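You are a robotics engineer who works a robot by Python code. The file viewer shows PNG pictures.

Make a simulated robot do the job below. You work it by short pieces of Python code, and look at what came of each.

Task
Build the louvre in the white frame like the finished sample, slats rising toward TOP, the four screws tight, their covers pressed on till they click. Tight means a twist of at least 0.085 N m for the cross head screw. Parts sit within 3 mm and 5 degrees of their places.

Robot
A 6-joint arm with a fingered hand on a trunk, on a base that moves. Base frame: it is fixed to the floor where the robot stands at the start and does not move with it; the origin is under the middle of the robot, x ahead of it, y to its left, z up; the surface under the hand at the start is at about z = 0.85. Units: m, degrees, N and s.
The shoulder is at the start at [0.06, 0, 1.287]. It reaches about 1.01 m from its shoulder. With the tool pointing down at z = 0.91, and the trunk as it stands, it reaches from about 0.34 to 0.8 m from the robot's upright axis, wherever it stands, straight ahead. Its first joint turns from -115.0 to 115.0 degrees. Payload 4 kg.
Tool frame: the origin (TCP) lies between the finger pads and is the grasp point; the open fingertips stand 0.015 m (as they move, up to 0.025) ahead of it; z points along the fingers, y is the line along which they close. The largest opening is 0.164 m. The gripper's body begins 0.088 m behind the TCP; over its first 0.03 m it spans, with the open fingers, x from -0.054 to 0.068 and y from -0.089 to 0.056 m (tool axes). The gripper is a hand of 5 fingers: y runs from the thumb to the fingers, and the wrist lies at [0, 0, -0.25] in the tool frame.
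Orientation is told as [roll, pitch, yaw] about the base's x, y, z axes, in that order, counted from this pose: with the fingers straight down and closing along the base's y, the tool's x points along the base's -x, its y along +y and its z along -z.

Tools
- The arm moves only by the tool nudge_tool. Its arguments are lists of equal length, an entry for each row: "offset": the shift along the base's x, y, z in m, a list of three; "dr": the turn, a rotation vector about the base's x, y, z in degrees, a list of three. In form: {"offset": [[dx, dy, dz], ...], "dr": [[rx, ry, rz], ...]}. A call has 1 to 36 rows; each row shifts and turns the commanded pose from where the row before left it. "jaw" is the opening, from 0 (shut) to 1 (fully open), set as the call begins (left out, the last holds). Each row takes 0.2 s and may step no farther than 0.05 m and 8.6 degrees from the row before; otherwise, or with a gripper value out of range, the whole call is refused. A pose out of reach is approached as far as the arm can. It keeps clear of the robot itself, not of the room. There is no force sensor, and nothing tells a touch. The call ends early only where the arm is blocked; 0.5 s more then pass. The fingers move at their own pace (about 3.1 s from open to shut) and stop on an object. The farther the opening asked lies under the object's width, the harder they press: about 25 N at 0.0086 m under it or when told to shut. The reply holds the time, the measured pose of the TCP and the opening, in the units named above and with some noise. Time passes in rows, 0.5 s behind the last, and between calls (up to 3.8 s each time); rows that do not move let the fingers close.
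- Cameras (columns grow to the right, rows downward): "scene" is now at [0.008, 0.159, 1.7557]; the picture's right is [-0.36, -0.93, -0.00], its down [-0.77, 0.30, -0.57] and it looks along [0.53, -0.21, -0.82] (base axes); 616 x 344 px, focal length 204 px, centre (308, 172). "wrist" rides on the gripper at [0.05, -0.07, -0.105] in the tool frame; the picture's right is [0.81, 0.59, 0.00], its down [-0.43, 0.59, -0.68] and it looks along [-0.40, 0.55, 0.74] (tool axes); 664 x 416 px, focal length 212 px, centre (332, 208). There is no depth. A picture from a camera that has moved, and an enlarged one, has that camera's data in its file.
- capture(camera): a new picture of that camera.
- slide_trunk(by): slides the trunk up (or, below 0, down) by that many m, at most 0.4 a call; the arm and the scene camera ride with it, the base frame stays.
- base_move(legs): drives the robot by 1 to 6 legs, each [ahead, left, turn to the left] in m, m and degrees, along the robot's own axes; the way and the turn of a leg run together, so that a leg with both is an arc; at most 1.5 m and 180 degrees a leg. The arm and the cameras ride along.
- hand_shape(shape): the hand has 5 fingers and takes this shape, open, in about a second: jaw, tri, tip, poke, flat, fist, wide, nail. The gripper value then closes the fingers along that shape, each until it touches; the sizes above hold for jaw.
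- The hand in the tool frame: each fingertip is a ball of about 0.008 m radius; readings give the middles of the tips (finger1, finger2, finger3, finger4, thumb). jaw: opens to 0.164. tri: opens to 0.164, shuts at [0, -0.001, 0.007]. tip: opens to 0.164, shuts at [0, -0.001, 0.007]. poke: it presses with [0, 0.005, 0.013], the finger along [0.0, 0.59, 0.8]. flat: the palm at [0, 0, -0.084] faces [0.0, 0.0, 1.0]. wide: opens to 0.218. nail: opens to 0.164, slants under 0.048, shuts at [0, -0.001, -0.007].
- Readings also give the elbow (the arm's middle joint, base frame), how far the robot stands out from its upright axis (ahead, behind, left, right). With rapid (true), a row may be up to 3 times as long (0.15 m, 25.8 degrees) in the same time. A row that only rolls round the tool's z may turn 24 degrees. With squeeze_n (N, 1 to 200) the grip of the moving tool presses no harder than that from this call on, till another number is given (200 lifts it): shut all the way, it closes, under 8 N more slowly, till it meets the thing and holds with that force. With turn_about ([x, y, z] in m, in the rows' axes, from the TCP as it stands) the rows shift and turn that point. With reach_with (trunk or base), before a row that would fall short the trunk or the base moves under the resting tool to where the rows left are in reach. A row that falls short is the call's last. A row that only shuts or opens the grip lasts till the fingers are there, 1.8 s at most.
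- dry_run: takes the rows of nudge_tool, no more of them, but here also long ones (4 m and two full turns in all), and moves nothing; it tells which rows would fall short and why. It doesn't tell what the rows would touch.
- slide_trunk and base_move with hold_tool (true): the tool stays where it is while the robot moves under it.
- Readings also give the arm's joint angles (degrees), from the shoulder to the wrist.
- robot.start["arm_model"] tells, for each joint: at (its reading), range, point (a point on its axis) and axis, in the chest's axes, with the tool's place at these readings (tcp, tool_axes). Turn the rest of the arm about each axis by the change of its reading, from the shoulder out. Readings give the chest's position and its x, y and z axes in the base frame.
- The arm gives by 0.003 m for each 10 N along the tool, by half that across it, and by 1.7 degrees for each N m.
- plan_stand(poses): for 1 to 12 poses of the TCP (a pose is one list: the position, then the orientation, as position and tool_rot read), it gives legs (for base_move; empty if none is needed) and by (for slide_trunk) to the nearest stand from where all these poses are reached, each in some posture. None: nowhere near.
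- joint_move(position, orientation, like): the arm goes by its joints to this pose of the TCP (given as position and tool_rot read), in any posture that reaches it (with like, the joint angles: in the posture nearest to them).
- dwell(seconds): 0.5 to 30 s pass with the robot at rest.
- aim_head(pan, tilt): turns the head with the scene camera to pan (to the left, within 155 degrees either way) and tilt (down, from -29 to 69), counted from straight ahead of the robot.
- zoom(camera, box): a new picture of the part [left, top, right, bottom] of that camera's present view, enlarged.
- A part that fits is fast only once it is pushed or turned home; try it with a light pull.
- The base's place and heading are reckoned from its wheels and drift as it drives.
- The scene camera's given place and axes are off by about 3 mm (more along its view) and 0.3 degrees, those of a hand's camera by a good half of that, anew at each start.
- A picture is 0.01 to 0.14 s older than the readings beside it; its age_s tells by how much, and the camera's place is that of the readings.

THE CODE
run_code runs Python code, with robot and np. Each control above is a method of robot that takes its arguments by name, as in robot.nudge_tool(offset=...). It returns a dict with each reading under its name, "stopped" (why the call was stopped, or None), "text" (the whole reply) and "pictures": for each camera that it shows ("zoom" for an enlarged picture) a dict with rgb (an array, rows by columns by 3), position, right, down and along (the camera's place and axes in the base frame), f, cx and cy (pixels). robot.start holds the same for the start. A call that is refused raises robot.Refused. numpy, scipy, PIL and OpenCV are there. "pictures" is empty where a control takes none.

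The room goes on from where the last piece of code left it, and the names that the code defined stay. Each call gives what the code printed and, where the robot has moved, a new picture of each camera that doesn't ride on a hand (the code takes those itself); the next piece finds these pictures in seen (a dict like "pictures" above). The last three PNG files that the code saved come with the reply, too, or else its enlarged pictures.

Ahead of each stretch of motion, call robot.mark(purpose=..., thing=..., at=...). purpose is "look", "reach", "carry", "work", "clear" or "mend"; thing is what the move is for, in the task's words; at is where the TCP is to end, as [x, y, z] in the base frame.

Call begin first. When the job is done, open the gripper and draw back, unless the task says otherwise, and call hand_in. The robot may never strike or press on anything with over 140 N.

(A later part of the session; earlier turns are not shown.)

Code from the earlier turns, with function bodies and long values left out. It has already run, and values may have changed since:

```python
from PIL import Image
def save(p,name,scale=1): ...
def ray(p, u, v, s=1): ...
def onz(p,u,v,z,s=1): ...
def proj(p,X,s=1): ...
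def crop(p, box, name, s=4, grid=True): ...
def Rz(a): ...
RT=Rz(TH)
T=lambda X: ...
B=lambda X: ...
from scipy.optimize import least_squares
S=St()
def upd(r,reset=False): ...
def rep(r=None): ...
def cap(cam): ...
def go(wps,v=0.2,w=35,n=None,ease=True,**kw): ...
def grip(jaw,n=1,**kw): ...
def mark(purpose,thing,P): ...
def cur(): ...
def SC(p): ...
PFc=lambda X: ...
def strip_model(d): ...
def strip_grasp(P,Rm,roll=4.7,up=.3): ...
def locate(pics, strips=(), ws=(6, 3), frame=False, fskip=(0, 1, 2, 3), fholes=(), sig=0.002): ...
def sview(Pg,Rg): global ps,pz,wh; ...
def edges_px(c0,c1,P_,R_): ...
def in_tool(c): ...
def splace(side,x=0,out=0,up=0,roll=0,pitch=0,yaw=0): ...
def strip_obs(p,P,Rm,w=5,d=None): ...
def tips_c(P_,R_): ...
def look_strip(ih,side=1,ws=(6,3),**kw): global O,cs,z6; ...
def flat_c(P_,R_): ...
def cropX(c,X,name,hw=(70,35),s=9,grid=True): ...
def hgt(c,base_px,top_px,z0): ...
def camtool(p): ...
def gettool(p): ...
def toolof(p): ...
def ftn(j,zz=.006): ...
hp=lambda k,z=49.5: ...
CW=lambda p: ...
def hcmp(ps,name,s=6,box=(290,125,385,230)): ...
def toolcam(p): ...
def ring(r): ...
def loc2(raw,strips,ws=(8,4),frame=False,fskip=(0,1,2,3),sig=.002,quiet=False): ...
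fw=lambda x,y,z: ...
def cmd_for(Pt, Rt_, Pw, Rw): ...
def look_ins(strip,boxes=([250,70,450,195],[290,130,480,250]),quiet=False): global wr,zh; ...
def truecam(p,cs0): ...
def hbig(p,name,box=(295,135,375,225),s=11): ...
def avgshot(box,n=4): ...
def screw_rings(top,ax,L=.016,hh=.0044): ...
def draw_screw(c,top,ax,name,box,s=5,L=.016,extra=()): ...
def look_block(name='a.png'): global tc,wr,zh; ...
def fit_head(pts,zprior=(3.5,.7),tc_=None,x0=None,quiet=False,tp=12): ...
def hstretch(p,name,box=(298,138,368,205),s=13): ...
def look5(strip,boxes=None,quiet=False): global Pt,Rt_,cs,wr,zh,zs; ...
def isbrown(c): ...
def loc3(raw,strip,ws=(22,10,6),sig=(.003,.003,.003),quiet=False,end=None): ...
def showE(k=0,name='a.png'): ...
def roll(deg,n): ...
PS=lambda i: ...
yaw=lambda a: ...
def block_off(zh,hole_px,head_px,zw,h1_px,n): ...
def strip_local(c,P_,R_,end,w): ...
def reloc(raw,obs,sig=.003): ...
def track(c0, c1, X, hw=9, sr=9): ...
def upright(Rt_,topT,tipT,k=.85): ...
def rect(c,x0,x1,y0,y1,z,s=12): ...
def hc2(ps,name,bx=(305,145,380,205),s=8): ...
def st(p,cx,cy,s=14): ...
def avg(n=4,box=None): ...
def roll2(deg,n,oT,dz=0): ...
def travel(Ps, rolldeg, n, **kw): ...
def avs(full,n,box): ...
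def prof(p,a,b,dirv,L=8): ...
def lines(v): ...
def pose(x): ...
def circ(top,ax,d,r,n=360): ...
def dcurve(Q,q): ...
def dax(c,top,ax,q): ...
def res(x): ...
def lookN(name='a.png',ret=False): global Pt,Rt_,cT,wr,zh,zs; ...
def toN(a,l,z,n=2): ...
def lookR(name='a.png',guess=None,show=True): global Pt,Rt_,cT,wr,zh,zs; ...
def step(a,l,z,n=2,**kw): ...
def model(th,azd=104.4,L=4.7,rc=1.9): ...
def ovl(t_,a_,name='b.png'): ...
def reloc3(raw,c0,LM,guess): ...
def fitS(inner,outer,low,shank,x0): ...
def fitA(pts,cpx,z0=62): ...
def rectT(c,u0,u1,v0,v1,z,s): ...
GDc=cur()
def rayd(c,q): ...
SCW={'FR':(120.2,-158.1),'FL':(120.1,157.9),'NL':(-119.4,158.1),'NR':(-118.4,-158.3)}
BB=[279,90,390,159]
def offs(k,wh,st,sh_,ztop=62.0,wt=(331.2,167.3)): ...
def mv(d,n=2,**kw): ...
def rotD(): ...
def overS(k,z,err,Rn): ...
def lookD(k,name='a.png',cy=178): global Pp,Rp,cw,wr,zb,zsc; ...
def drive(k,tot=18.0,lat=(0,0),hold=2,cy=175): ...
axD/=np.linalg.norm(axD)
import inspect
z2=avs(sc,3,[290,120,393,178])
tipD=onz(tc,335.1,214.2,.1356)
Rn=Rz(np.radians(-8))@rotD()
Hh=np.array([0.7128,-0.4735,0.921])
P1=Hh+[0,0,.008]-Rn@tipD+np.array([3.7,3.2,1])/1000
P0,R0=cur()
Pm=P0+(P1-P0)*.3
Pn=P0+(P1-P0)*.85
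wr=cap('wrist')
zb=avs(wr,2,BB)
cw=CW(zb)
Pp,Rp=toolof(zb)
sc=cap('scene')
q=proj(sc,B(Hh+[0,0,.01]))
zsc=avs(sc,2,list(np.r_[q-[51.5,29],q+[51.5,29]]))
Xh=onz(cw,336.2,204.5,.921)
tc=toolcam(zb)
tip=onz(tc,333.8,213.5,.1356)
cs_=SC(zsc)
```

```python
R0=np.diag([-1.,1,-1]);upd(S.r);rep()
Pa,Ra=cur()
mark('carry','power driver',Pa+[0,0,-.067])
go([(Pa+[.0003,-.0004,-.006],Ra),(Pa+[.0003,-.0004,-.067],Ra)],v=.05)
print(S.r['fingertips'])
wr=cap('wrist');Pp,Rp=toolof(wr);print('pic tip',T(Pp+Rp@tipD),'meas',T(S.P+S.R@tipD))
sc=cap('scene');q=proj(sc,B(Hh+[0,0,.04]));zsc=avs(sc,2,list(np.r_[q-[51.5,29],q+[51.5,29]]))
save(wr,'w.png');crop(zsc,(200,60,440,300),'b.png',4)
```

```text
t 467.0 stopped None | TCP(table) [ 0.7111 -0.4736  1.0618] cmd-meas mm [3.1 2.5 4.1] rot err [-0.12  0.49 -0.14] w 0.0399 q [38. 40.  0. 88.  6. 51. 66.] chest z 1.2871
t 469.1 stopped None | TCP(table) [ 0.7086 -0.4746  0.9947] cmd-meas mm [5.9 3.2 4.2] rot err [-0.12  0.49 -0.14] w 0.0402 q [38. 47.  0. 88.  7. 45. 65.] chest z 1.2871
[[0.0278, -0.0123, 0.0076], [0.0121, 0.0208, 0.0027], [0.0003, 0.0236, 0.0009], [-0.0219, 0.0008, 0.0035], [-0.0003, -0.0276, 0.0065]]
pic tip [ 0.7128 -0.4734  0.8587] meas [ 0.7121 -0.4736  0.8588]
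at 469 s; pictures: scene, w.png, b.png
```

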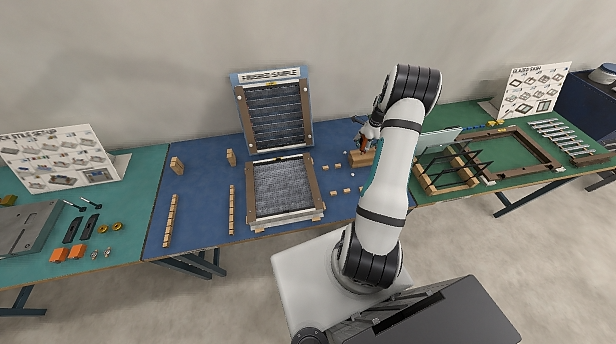

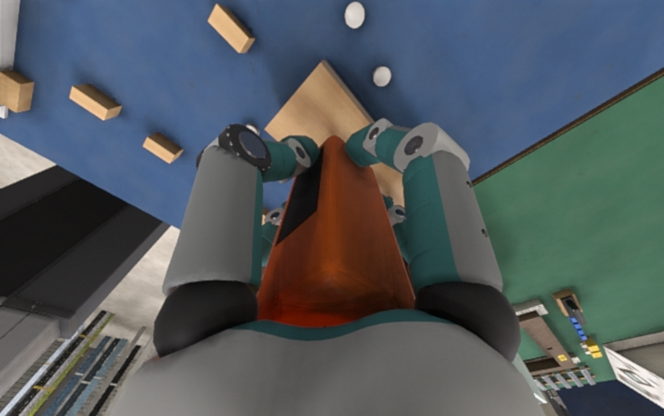

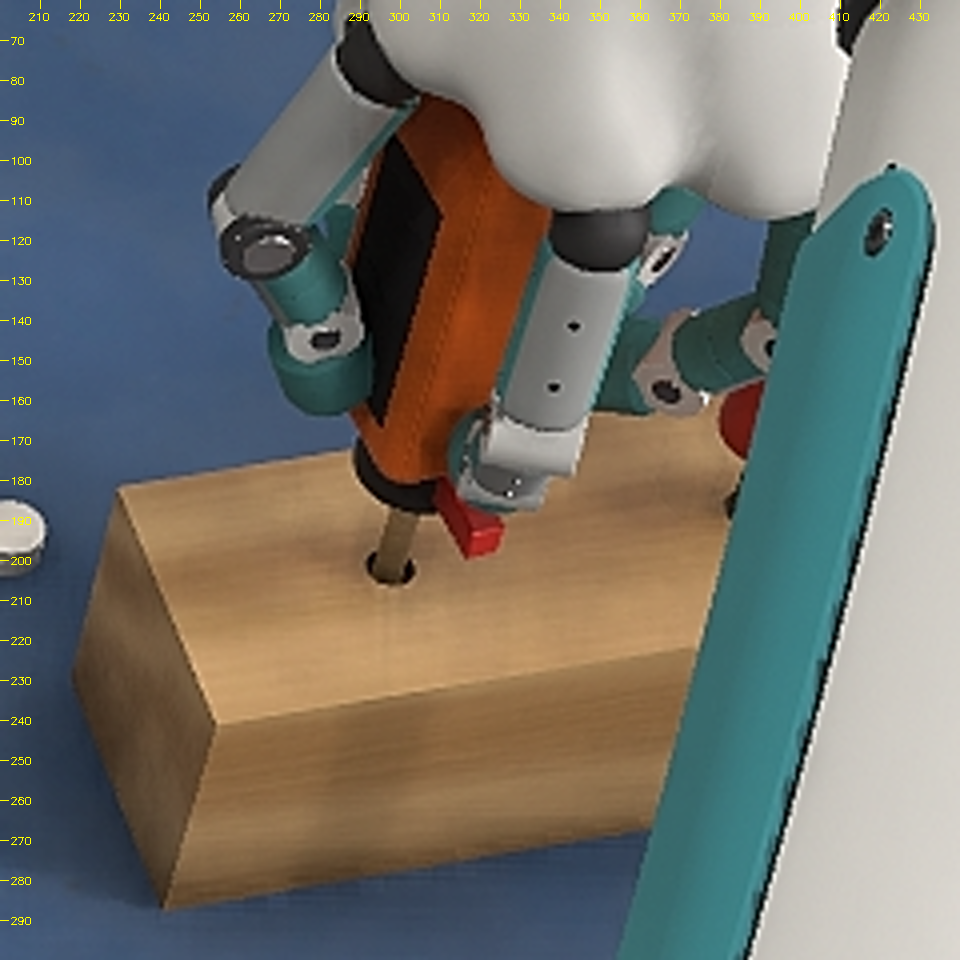

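```python
z1=avs(wr,3,[313,0,424,69]);z2=avs(wr,3,[327,42,438,111])
crop(z1,(150,0,350,180),'t.png',4);a=np.array(Image.open('t.png'));crop(z2,(230,115,430,295),'t.png',4);b=np.array(Image.open('t.png'))
Image.fromarray(np.hstack([a,b])).save('t.png')
z1c,z2c=CW(z1),CW(z2)
q=proj(sc,B(np.array([.63,-.47,.858])));zs=avs(sc,3,list(np.r_[q-[51.5,29],q+[51.5,29]]));save(zs,'s.png')
q=proj(sc,B(np.array([.87,-.23,.95])));zs2=avs(sc,3,list(np.r_[q-[51.5,29],q+[51.5,29]]));save(zs2,'s2.png')
```

```text
at 469 s; pictures: t.png, s.png, s2.png
```

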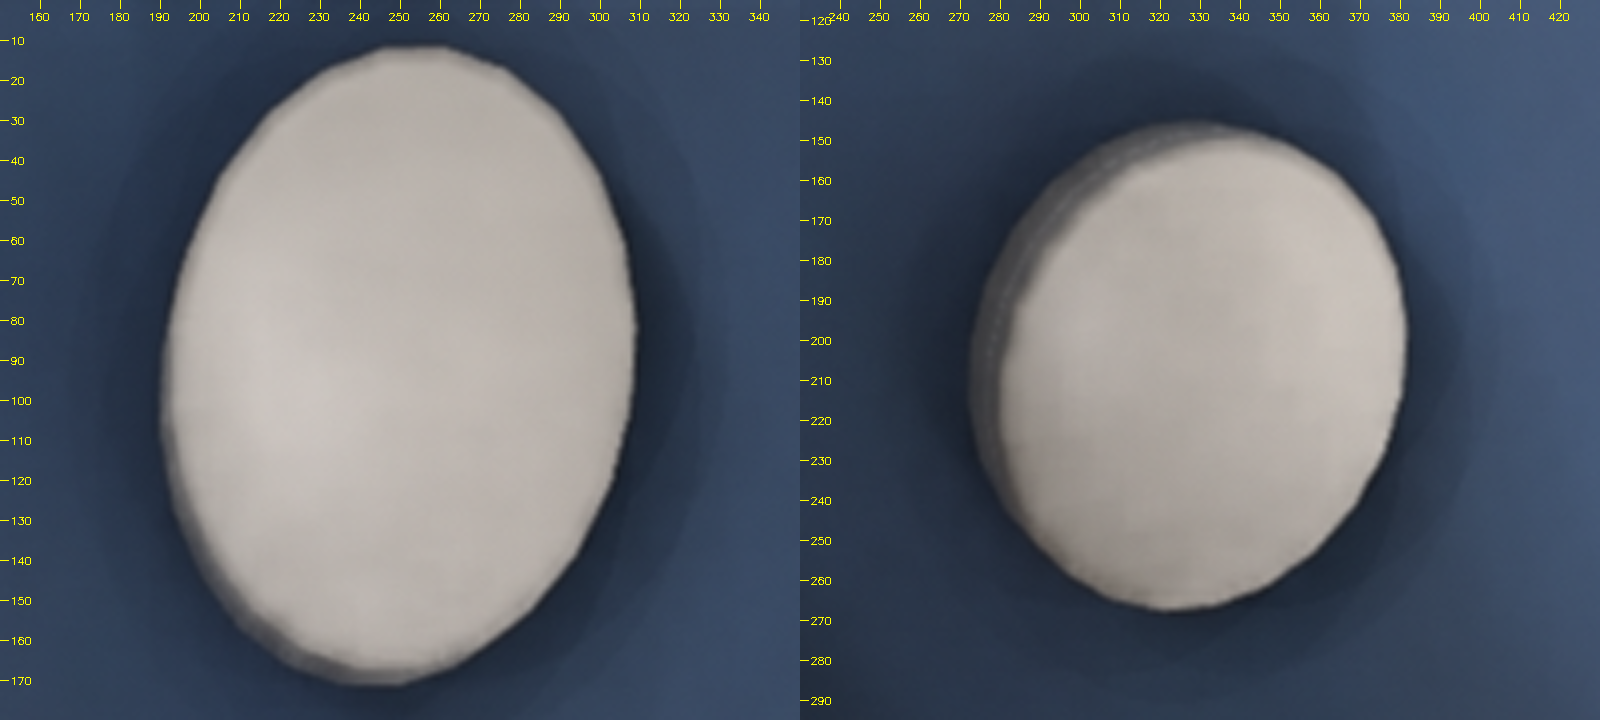

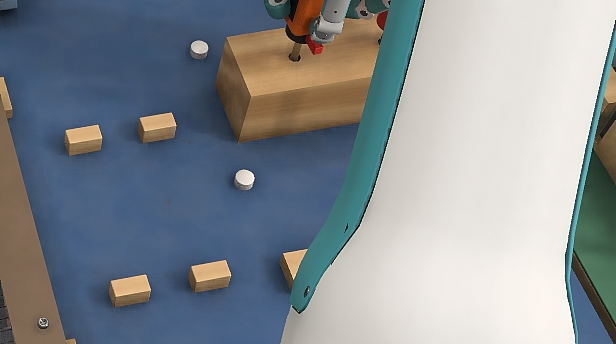

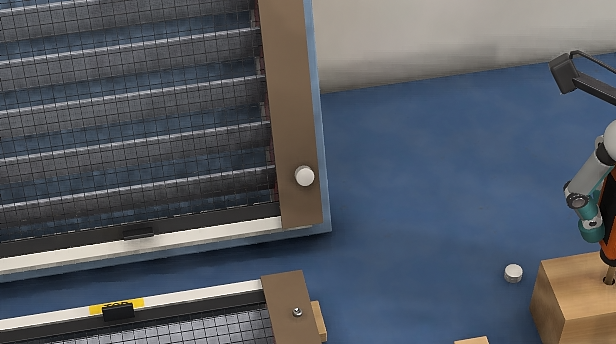

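```python
crop(zs,(225,160,265,200),'t.png',18);a=np.array(Image.open('t.png'));crop(zs2,(284,156,324,196),'t.png',18);b=np.array(Image.open('t.png'))
Image.fromarray(np.hstack([a,b])).save('t.png')
import cv2
def topfit(p,c,z,seed,thr=None):
    g=p['rgb'].astype(float).mean(2);v=g[int(seed[1]),int(seed[0])]
    m=(g>(thr or .68*v)).astype(np.uint8);n,l=cv2.connectedComponents(m);m=(l==l[int(seed[1]),int(seed[0])]).astype(np.uint8)
    ct=max(cv2.findContours(m,cv2.RETR_EXTERNAL,cv2.CHAIN_APPROX_NONE)[0],key=len)[:,0,:]+.5
    X=np.array([T(onz(c,x,y,z)) for x,y in ct])[:,:2]
    o=least_squares(lambda q:np.hypot(*(X-q[:2]).T)-q[2],np.r_[X.mean(0),.009],loss='soft_l1',f_scale=2e-4)
    return o.x,np.std(o.fun)
for z in (.858,.860,.862):
    print(z,topfit(z1,z1c,z,(250,90)),topfit(z2,z2c,z,(332,208)))
print(T(z2c['position']))
# bottom edge of cover 2 (dark side) versus its top
for px in ((272.5,215),(281,181),(297,157),(315,147)): 
    print([T(onz(z2c,*px,.850)).round(4)])
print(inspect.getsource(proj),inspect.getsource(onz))
```

```text
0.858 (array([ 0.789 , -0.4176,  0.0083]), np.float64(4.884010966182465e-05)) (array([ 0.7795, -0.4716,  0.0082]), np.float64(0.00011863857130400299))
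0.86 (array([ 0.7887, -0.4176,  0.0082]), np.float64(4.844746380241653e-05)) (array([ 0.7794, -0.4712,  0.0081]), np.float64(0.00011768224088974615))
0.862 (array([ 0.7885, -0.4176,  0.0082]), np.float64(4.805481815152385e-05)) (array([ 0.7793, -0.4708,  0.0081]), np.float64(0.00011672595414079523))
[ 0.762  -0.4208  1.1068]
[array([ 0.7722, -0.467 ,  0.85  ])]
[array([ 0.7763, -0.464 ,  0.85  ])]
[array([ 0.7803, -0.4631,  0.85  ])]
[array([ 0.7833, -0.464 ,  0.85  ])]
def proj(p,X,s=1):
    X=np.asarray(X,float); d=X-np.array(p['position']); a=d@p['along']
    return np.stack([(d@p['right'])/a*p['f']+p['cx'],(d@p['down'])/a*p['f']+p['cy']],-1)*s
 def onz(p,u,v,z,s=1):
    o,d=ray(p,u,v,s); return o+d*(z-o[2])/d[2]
at 469 s; pictures: t.png
```

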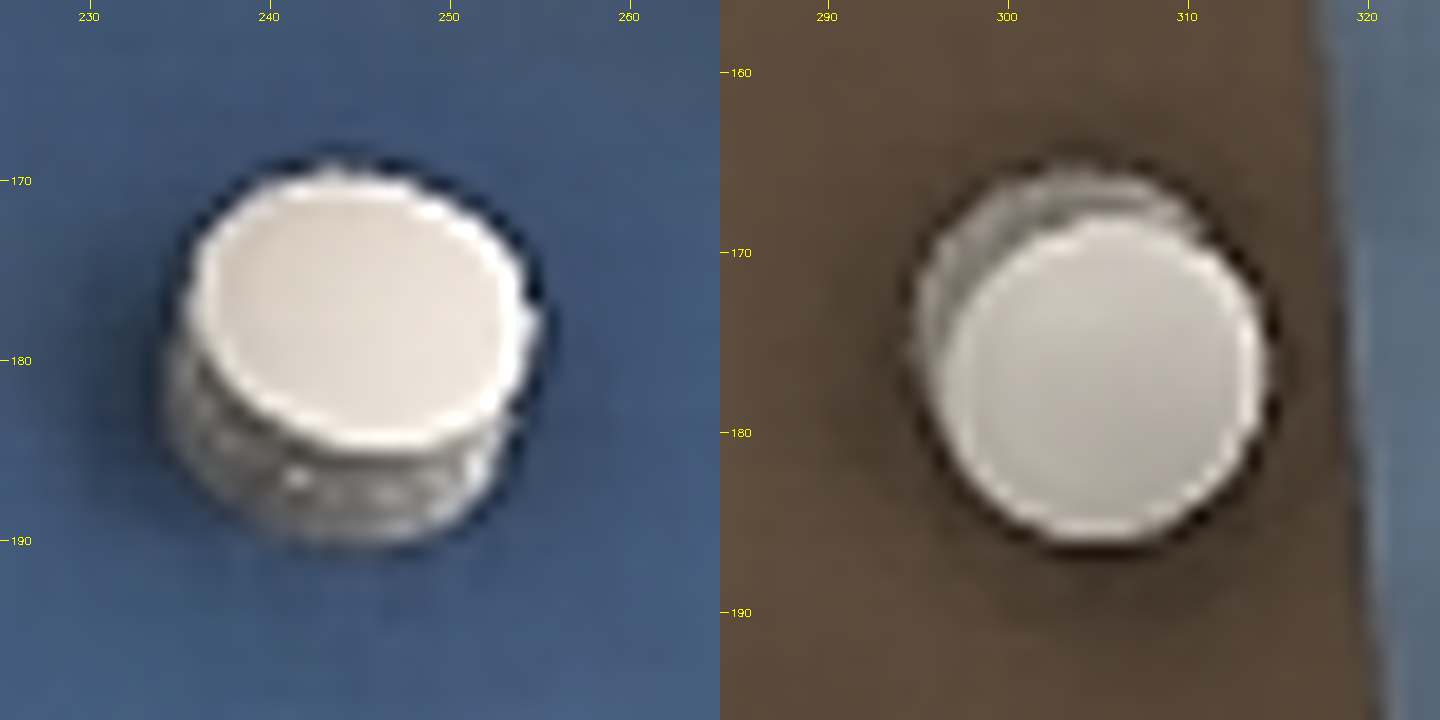

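```python
wr_closed=wr;ft_closed=S.r['fingertips']
zsc_=SC(zs);X3=onz(zsc_,245,177.3,.8585);print('cover3',T(X3),'px per mm height',proj(zsc_,X3-[0,0,.001])-proj(zsc_,X3))
mv([0,0,-1.5],n=1)
Pa,Ra=cur();mark('clear','power driver',Pa+[0,0,.125])
grip(.46,n=1,squeeze_n=25)
print(S.r['fingertips'])
wr=cap('wrist');save(wr,'w.png');wr_46=wr;ft_46=S.r['fingertips']
sc=cap('scene');q=proj(sc,B(Hh+[0,0,.06]));zsc=avs(sc,2,list(np.r_[q-[51.5,29],q+[51.5,29]]));crop(zsc,(200,60,440,300),'b.png',4)
```

```text
cover3 [ 0.6348 -0.4091  0.8585] px per mm height [-0.1966  0.6256]
t 469.6 stopped None | TCP(table) [ 0.7101 -0.4748  0.9953] cmd-meas mm [4.4 3.3 2.1] rot err [-0.12  0.49 -0.14] w 0.0402 q [38. 47.  0. 88.  7. 45. 65.] chest z 1.2871
t 471.3 stopped None | TCP(table) [ 0.7099 -0.4745  0.9954] cmd-meas mm [4.6 3.  2. ] rot err [-0.12  0.49 -0.14] w 0.0766 q [38. 47.  0. 88.  7. 45. 65.] chest z 1.2871
[[0.0444, -0.0141, 0.0064], [0.0263, 0.0366, 0.0057], [-0.0259, 0.037, 0.0056], [-0.0425, -0.0133, 0.006], [-0.0008, -0.0462, 0.006]]
at 471 s; pictures: scene, w.png, b.png
```

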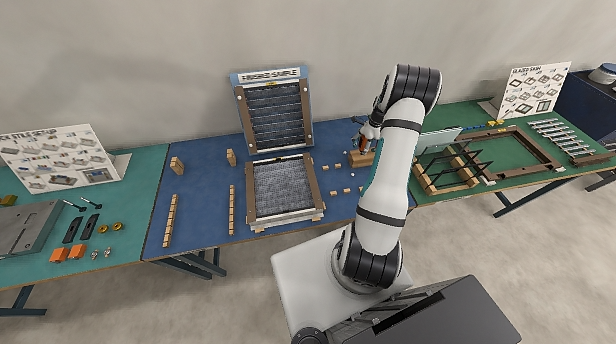

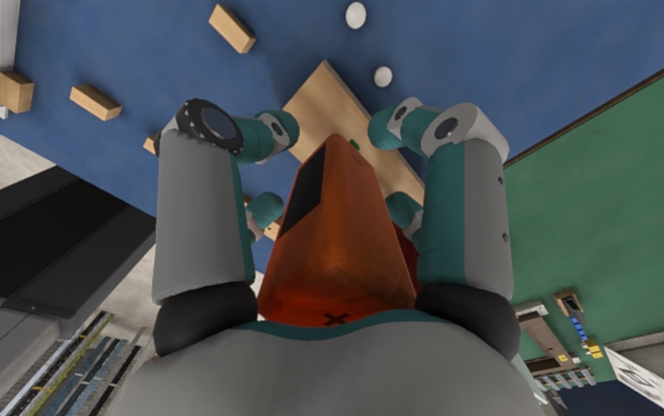

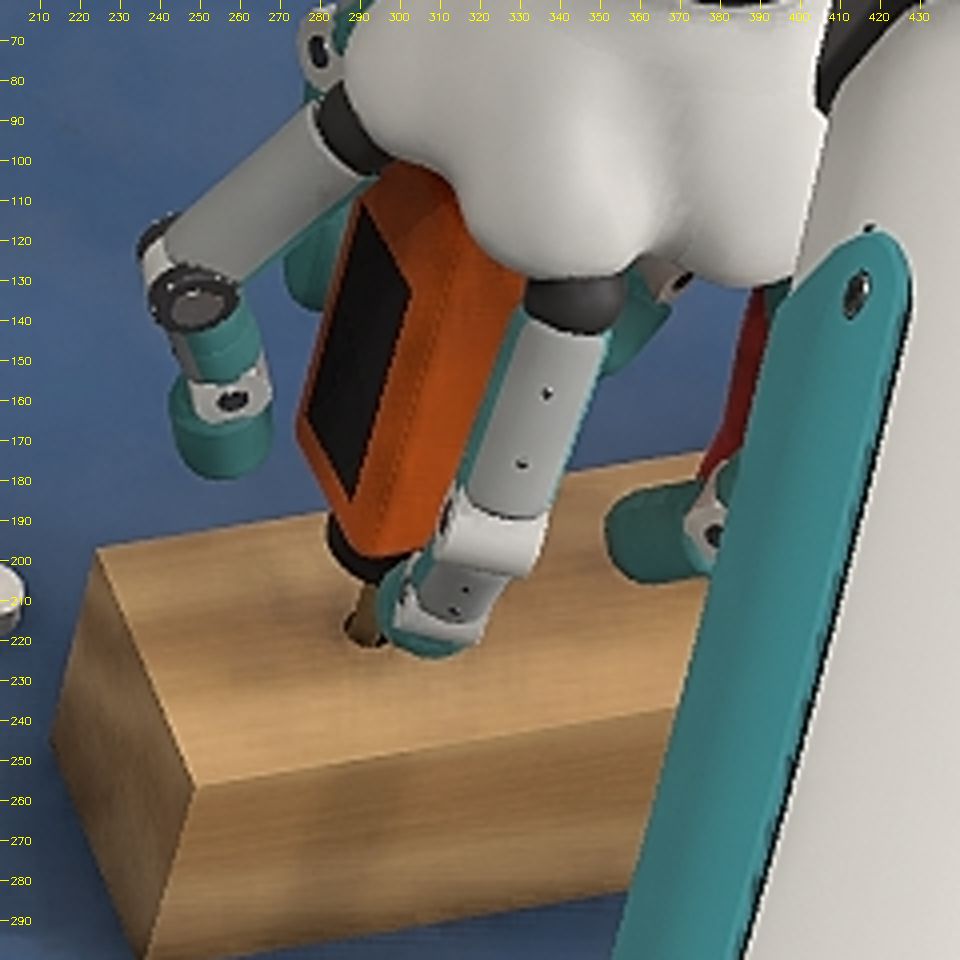

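```python
def onplane(c,px,az,off):
    o,d=ray(c,*px);n=np.array([-np.sin(np.radians(az)),np.cos(np.radians(az)),0]);e=np.array([np.cos(np.radians(az)),np.sin(np.radians(az)),0])
    n=n*np.sign(o@n);X=o+d*(off-o@n)/(d@n);return (np.array([X@e,X[2]])*1000).round(1)
for nm,p,F,Th in (('46',wr_46,[(446,128),(401,113),(383,131)],[(221,126),(278,129)]),('cl',wr_closed,[(416,146),(374,134),(361,150)],[(253,149),(299,155)])):
    c=toolcam(p)
    print(nm,'f1',onplane(c,F[0],-18,.0085),onplane(c,F[1],-18,.007),onplane(c,F[2],-18,0),'thumb',onplane(c,Th[0],-90,.010),onplane(c,Th[1],-90,.007))
print('base',onplane(c,(465,320),-18,0),onplane(c,(205,320),-90,0))
crop(wr_46,(360,80,520,200),'a.png',7)
```

```text
46 f1 [ 67.8 -42.9] [60.  -8.3] [46.3  8.8] thumb [ 68.5 -45.2] [ 52.3 -10.6]
cl f1 [ 58.3 -38.8] [44.5 -1.2] [29.  14.1] thumb [ 58.  -42.4] [ 37.8 -12.9]
base [ 46.2 -88.2] [ 46.4 -88.3]
at 471 s; pictures: a.png
```

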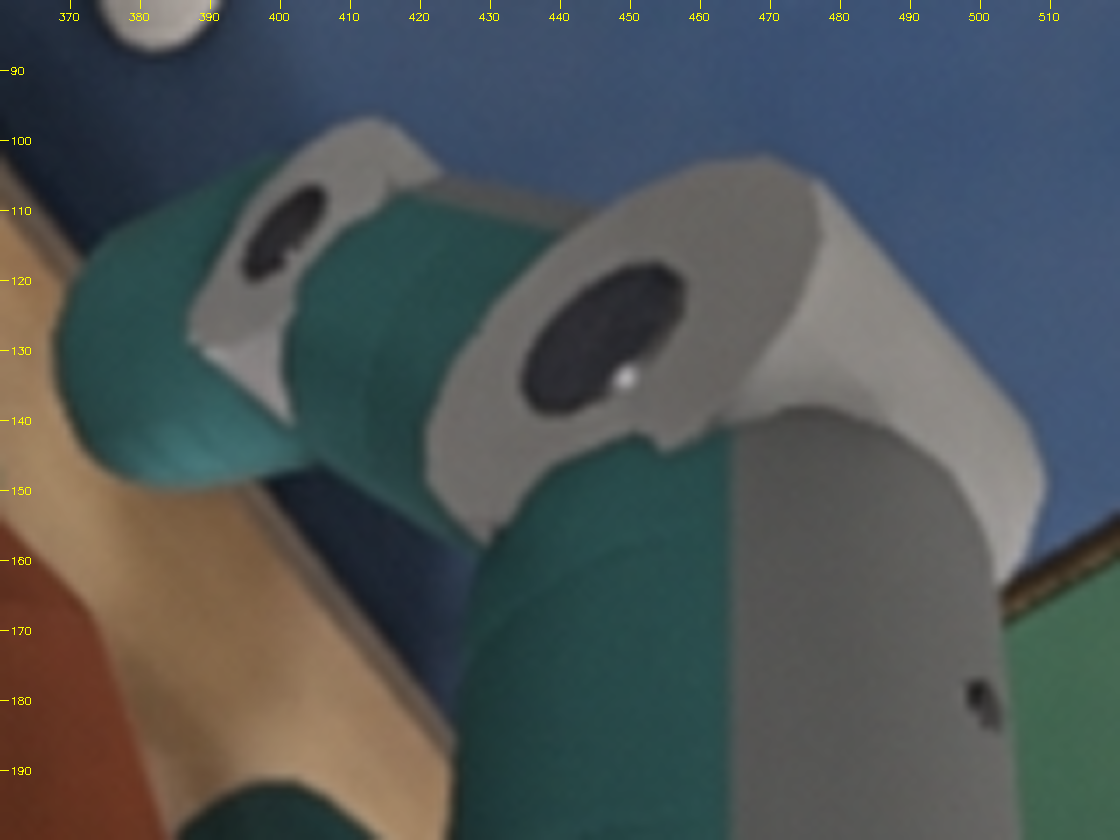

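```python
Pa,Ra=cur()
go([(Pa+[0,0,.112],Ra)],v=.15)
C1=np.array([.789,-.4176,.8585]);G1=np.array([.7985,-.4115,.867]);e1=np.array([.004,.003,.003])
mark('reach','cover',G1)
R1=yaw(-82)
go([(Pa+[.02,.014,.118],Ra),(G1+e1+[0,0,.21],R1),(G1+e1+[0,0,.15],R1),(G1+e1+[0,0,.062],R1)],v=.16,jaw=.30)
wr=cap('wrist');save(wr,'w.png');cw=CW(wr);Pp,Rp=toolof(wr);print('pic TCP',T(Pp),S.r['fingertips'])
sc=cap('scene');q=proj(sc,B(G1+[-.02,-.02,.07]));zsc=avs(sc,2,list(np.r_[q-[51.5,29],q+[51.5,29]]));crop(zsc,(170,40,450,320),'b.png',3)
```

```text
t 473.0 stopped None | TCP(table) [ 0.7101 -0.4722  1.1063] cmd-meas mm [4.4 0.8 3.1] rot err [-0.12  0.49 -0.14] w 0.0767 q [38. 37.  0. 87.  6. 56. 66.] chest z 1.2871
t 475.9 stopped None | TCP(table) [ 0.7971 -0.4092  0.9295] cmd-meas mm [5.4 0.7 2.5] rot err [-0.04  0.3   0.05] w 0.0488 q [28. 62.  0. 69.  0. 48. 64.] chest z 1.2871
pic TCP [ 0.7983 -0.4105  0.9304] [[0.0313, -0.0091, 0.0079], [0.0187, 0.0264, 0.0059], [-0.019, 0.026, 0.0064], [-0.0302, -0.0098, 0.0063], [-0.0002, -0.031, 0.0071]]
at 476 s; pictures: scene, w.png, b.png
```

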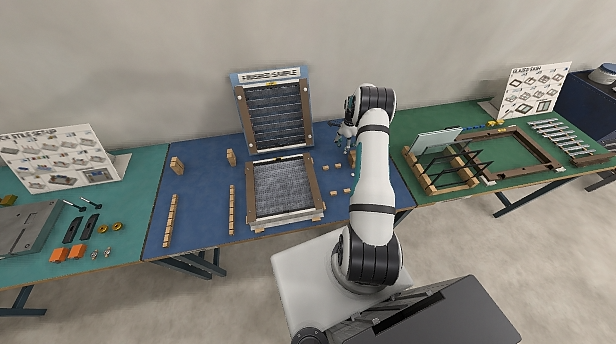

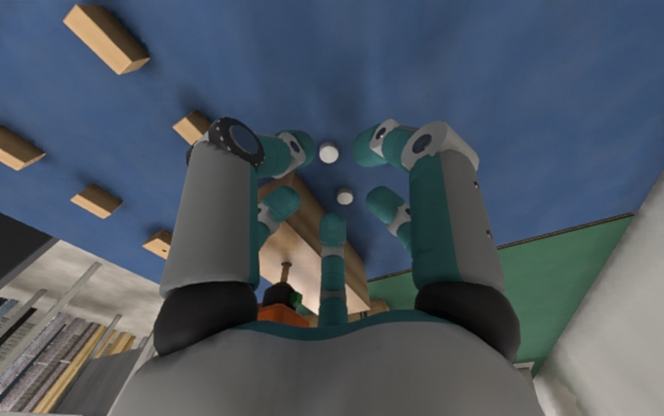

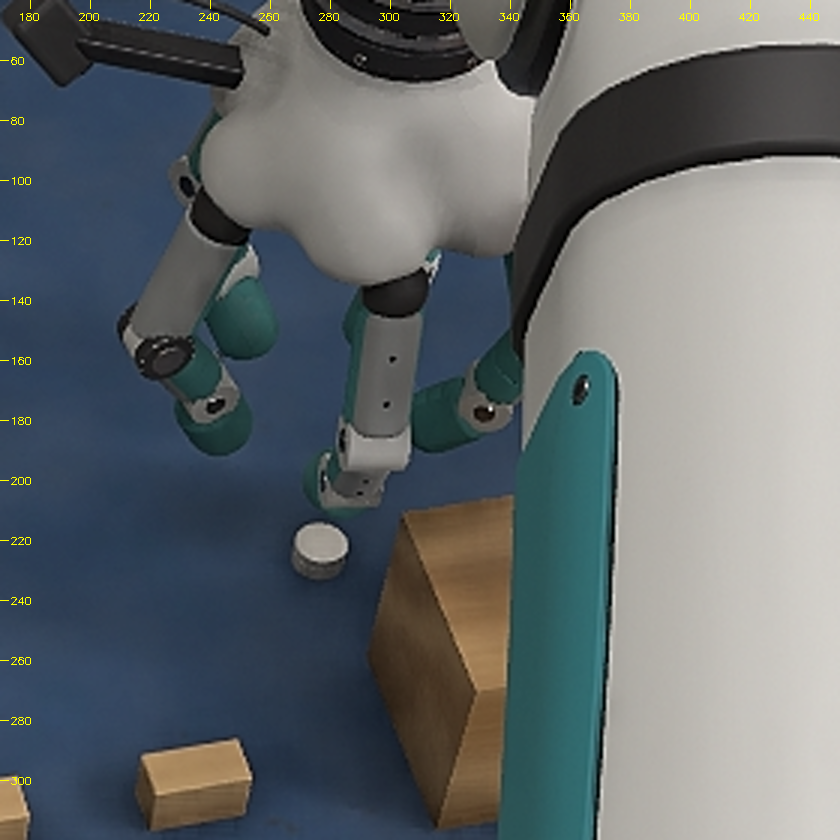

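```python
zz=avs(wr,2,[250,130,410,230]);cz=CW(zz);crop(zz,(0,0,664,416),'a.png',2)
q=proj(cz,B(C1));print(q,topfit(zz,cz,.8585,q,thr=110))
for X in ([.748,-.421,.921],[.748,-.421,.85],[.748,-.61,.921],[.748,-.61,.85],[.7795,-.4716,.8585]): print(X,proj(cz,B(np.array(X))))
```

```text
[319.2523 101.8914] (array([ 0.7906, -0.4186,  0.0084]), np.float64(9.788966850792032e-05))
[0.748, -0.421, 0.921] [130.9771 374.6756]
[0.748, -0.421, 0.85] [180.1395 167.3843]
[0.748, -0.61, 0.921] [497.3433 744.3472]
[0.748, -0.61, 0.85] [471.3103 549.4833]
[0.7795, -0.4716, 0.8585] [386.8812 282.6906]
at 476 s; pictures: a.png
```

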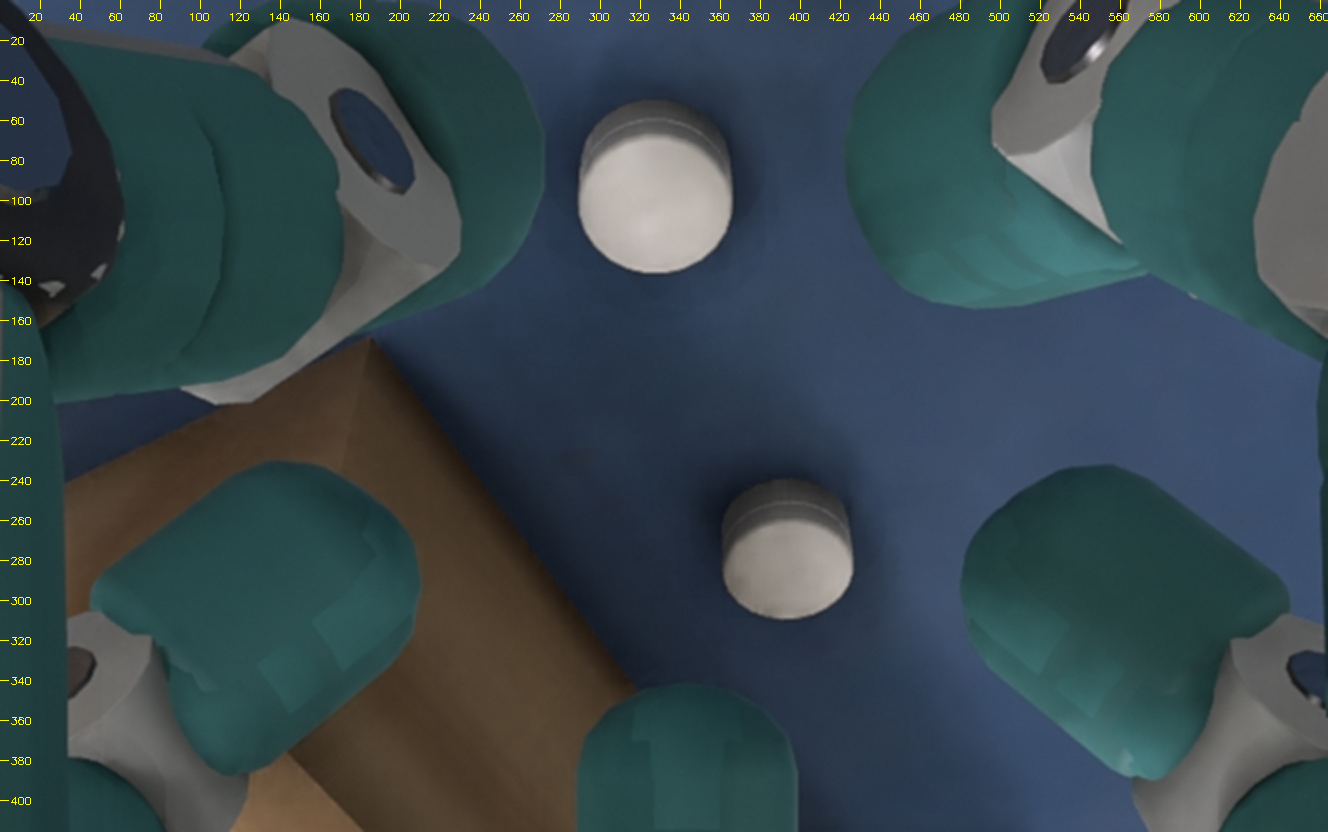

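```python
Xb=T(onz(cz,328,49.5,.850))
for h in (.857,.858,.859,.860,.861): print(h,(T(onz(cz,328,66.5,h))-Xb).round(4))
Pa,Ra=cur();d=np.array([-.004,-.0045,-.0625])
go([(Pa+d*[.8,.8,.5],Ra),(Pa+d,Ra)],v=.07)
wr=cap('wrist');Pp,Rp=toolof(wr);print('pic TCP',T(Pp),S.r['fingertips'])
BC=[277,165,388,234]
zz=avs(wr,2,[262,150,402,238]);cz=CW(zz);crop(zz,(0,0,664,416),'a.png',2)
```

```text
0.857 [-0.0003 -0.0006  0.007 ]
0.858 [-0.     -0.0001  0.008 ]
0.859 [0.0002 0.0003 0.009 ]
0.86 [0.0005 0.0007 0.01  ]
0.861 [0.0007 0.0012 0.011 ]
t 477.4 stopped None | TCP(table) [ 0.7926 -0.4142  0.8656] cmd-meas mm [5.9 1.2 3.9] rot err [-0.04  0.3   0.05] w 0.0488 q [28. 69.  0. 65.  0. 45. 64.] chest z 1.2859
pic TCP [ 0.7944 -0.4145  0.8667] [[0.0313, -0.0091, 0.0079], [0.0187, 0.0264, 0.0059], [-0.019, 0.026, 0.0064], [-0.0302, -0.0098, 0.0063], [-0.0002, -0.031, 0.0071]]
at 477 s; pictures: scene, a.png
```

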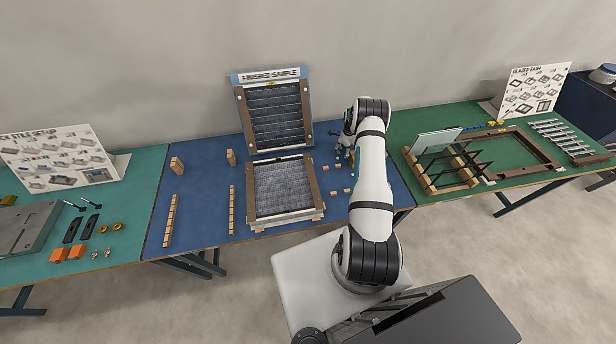

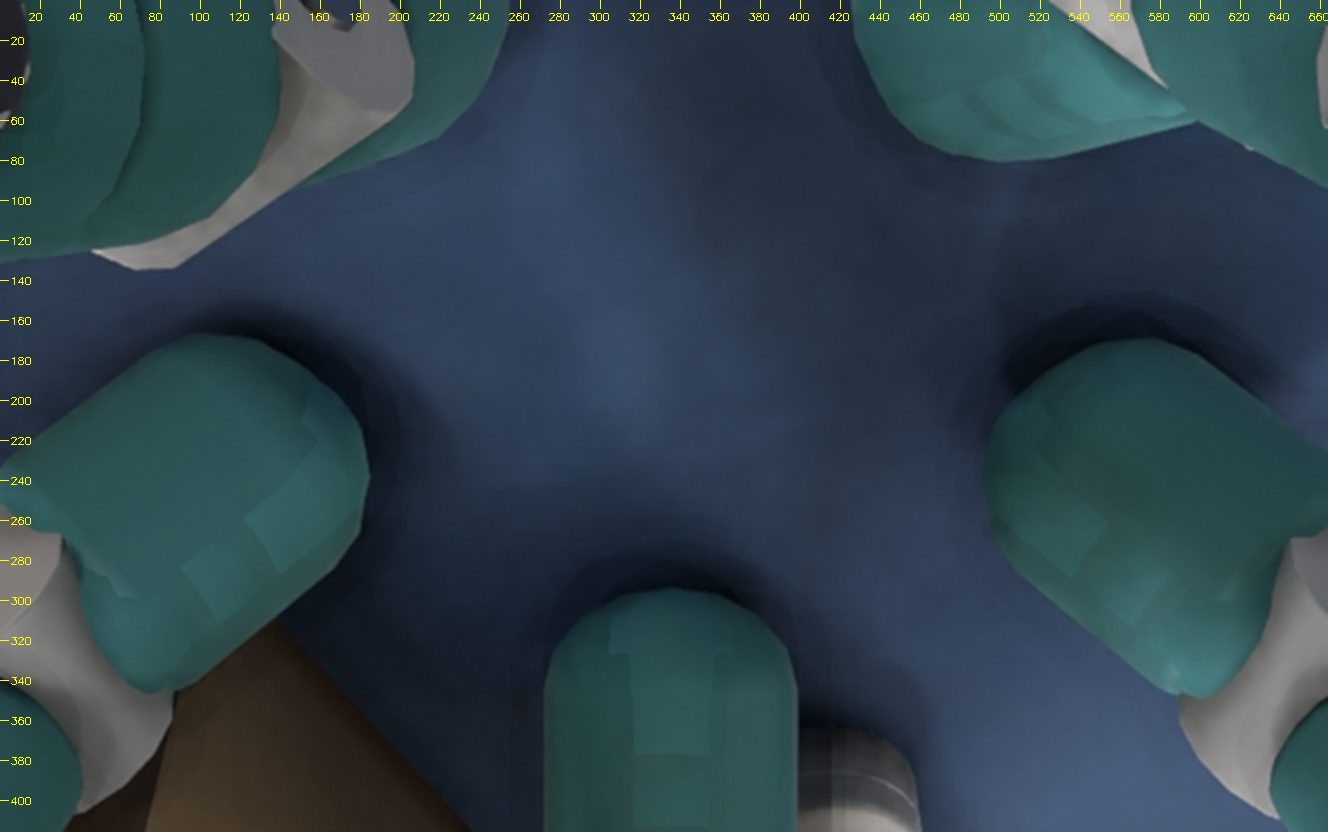

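```python
save(wr,'w.png');print(proj(cz,B(np.array([.7906,-.4186,.8582]))))
sc=cap('scene');q=proj(sc,B(G1+[-.02,.02,.02]));zsc=avs(sc,2,list(np.r_[q-[51.5,29],q+[51.5,29]]));crop(zsc,(0,0,616,344),'b.png',2)
```

```text
[326.0725 202.5239]
at 477 s; pictures: w.png, b.png
```

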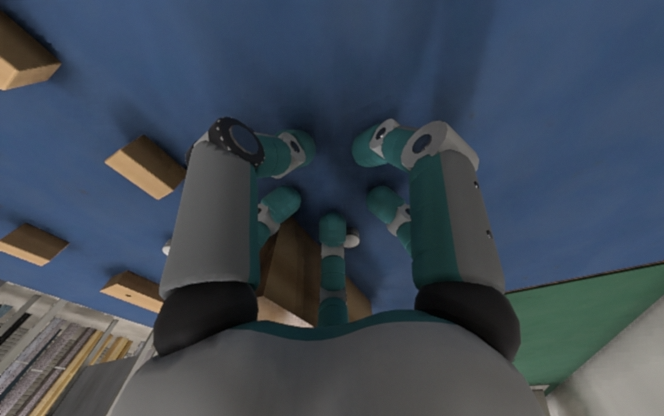

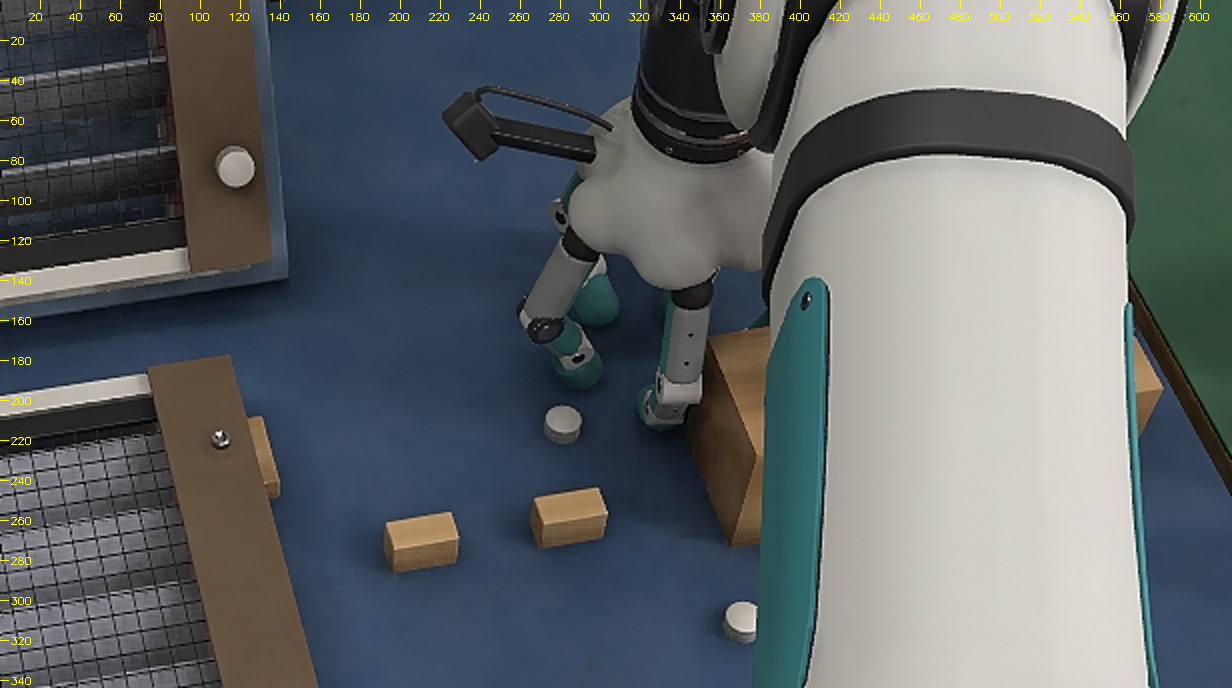

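```python
zsc=avs(sc,4,list(np.r_[q-[51.5,29],q+[51.5,29]]));cs_=SC(zsc);crop(zsc,(250,190,330,280),'b.png',10)
print(topfit(zsc,cs_,.8582,(281,209),thr=135))
print(T(onz(cs_,281.3,209.8,.8582)))
for px in ((266,248),(299,244),(303.5,257),(270,261)): print(T(onz(cs_,*px,.868)))
print(T(onz(cs_,270,273.5,.85)),T(onz(cs_,303,268.5,.85)),'cover3',T(onz(cs_,371.5,308,.8582)),'block corner',T(onz(cs_,354,167,.921)))
```

```text
(array([ 0.8131, -0.3816,  0.271 ]), np.float64(0.062075362550388445))
[ 0.7604 -0.3615  0.8582]
[ 0.7129 -0.3318  0.868 ]
[ 0.7111 -0.3627  0.868 ]
[ 0.696  -0.3624  0.868 ]
[ 0.6979 -0.3313  0.868 ]
[ 0.6965 -0.3329  0.85  ] [ 0.6957 -0.3643  0.85  ] cover3 [ 0.6358 -0.4087  0.8582] block corner [ 0.7476 -0.4185  0.921 ]
at 477 s; pictures: b.png
```

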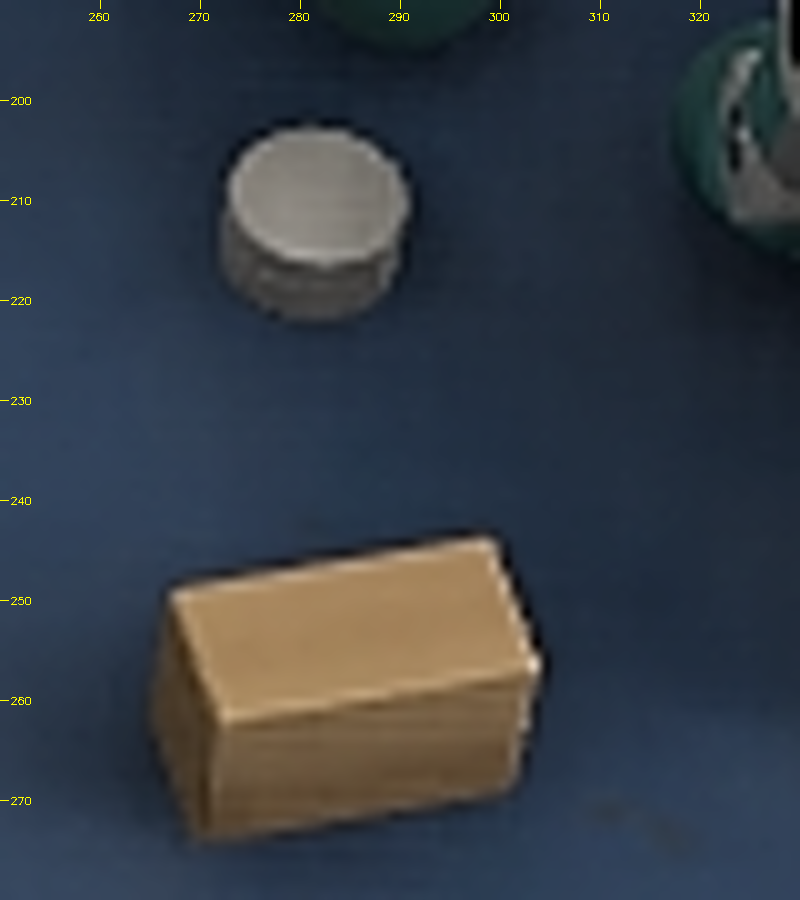

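```python
Pa,Ra=cur();eP=Pa-T(Pp);print(eP)
G=np.array([.7618,-.3640,.8672]);mark('mend','cover',G)
e=eP*[.8,1,.8]+[0,.001,0]
go([(Pa+[0,.003,.024],Ra),(np.array([.788,-.374,.903])+e,yaw(-96)),(G+e+[.002,0,.030],yaw(-109)),(G+e+[0,0,.016],yaw(-110)),(G+e,yaw(-110))],v=.07,w=30)
wr=cap('wrist');Pp,Rp=toolof(wr);print('pic TCP',T(Pp),S.r['fingertips'])
zz=avs(wr,2,[262,140,402,228]);cz=CW(zz);crop(zz,(0,0,664,416),'a.png',2)
```

```text
[0.0041 0.0015 0.0028]
t 480.1 stopped None | TCP(table) [ 0.7606 -0.3624  0.8667] cmd-meas mm [4.4 1.  2.7] rot err [ 0.01  0.32 -0.05] w 0.0488 q [24. 63.  0. 79.  0. 38. 95.] chest z 1.2859
pic TCP [ 0.7598 -0.3638  0.8654] [[0.0313, -0.0091, 0.0079], [0.0187, 0.0264, 0.0059], [-0.019, 0.026, 0.0064], [-0.0302, -0.0098, 0.0063], [-0.0002, -0.031, 0.0071]]
at 480 s; pictures: scene, a.png
```

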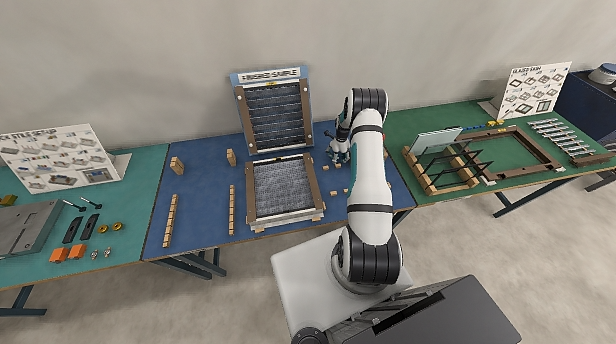

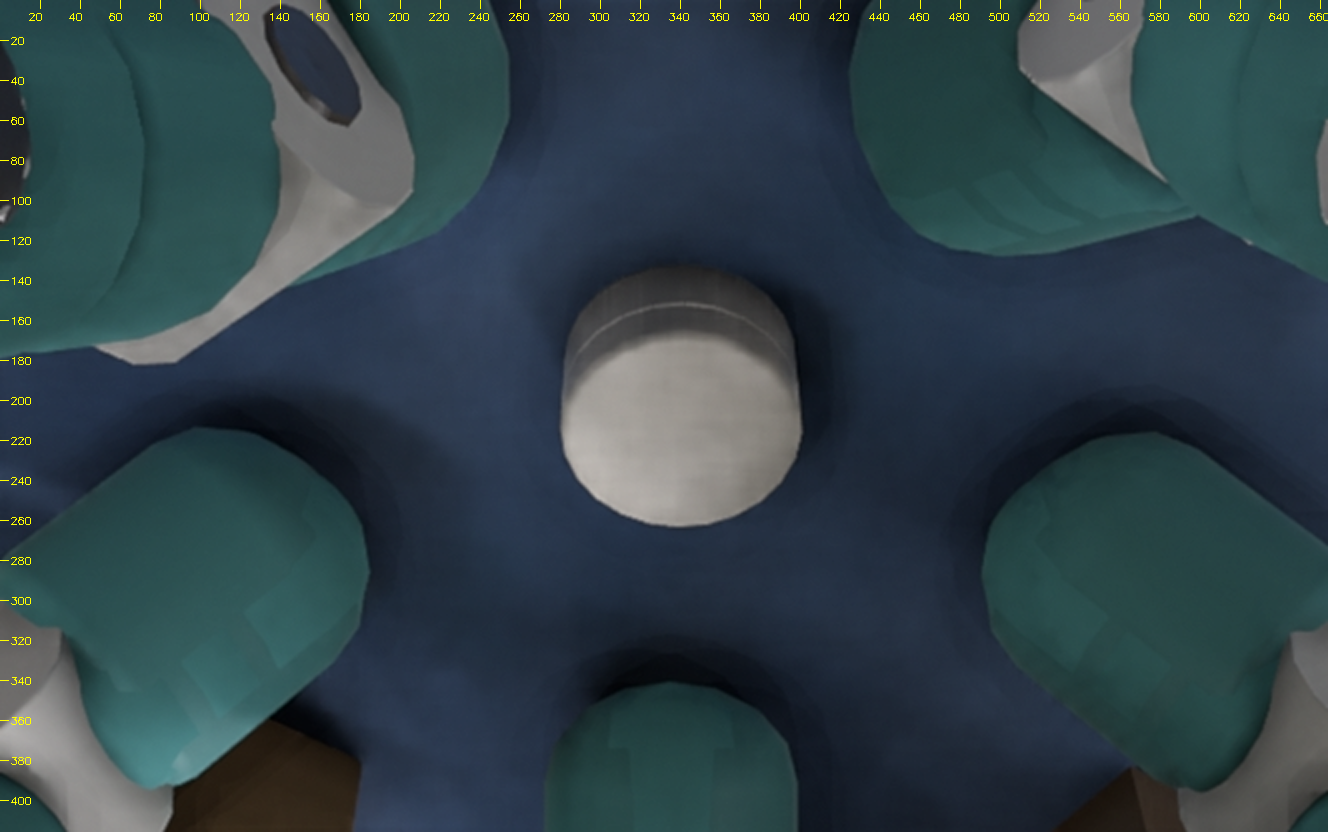

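```python
tcz=toolcam(zz)
def rimfit(tc_,pts,r=None):
    def res(q):
        X=np.array([onz(tc_,x,y,q[2]) for x,y in pts])[:,:2];return (np.hypot(*(X-q[:2]).T)-.0082)*1000
    o=least_squares(res,[0,0,.008],x_scale=.001);return o.x*1000,o.fun.round(2)
print(rimfit(tcz,[(340,263),(281,212),(401,215),(341,166),(300,251),(384,249)]))
mark('reach','cover',G)
r=grip(0,n=2,squeeze_n=6);print(r['fingertips'])
wr=cap('wrist');zz=avs(wr,2,[262,140,402,228]);cz=CW(zz);crop(zz,(0,0,664,416),'a.png',2)
```

```text
(array([ 2.2656, -2.1061,  5.0879]), array([-0.07, -0.02, -0.03,  0.01,  0.05,  0.06]))
t 482.1 stopped None | TCP(table) [ 0.7606 -0.3621  0.8664] cmd-meas mm [4.5 0.7 3. ] rot err [ 0.01  0.32 -0.15] w 0.009 q [24. 63.  0. 79.  0. 38. 95.] chest z 1.2859
[[0.0123, -0.0038, 0.0071], [0.008, 0.0108, 0.0069], [-0.0098, 0.0121, 0.0071], [-0.0132, -0.0051, 0.0065], [0.0001, -0.0118, 0.0064]]
at 482 s; pictures: scene, a.png
```

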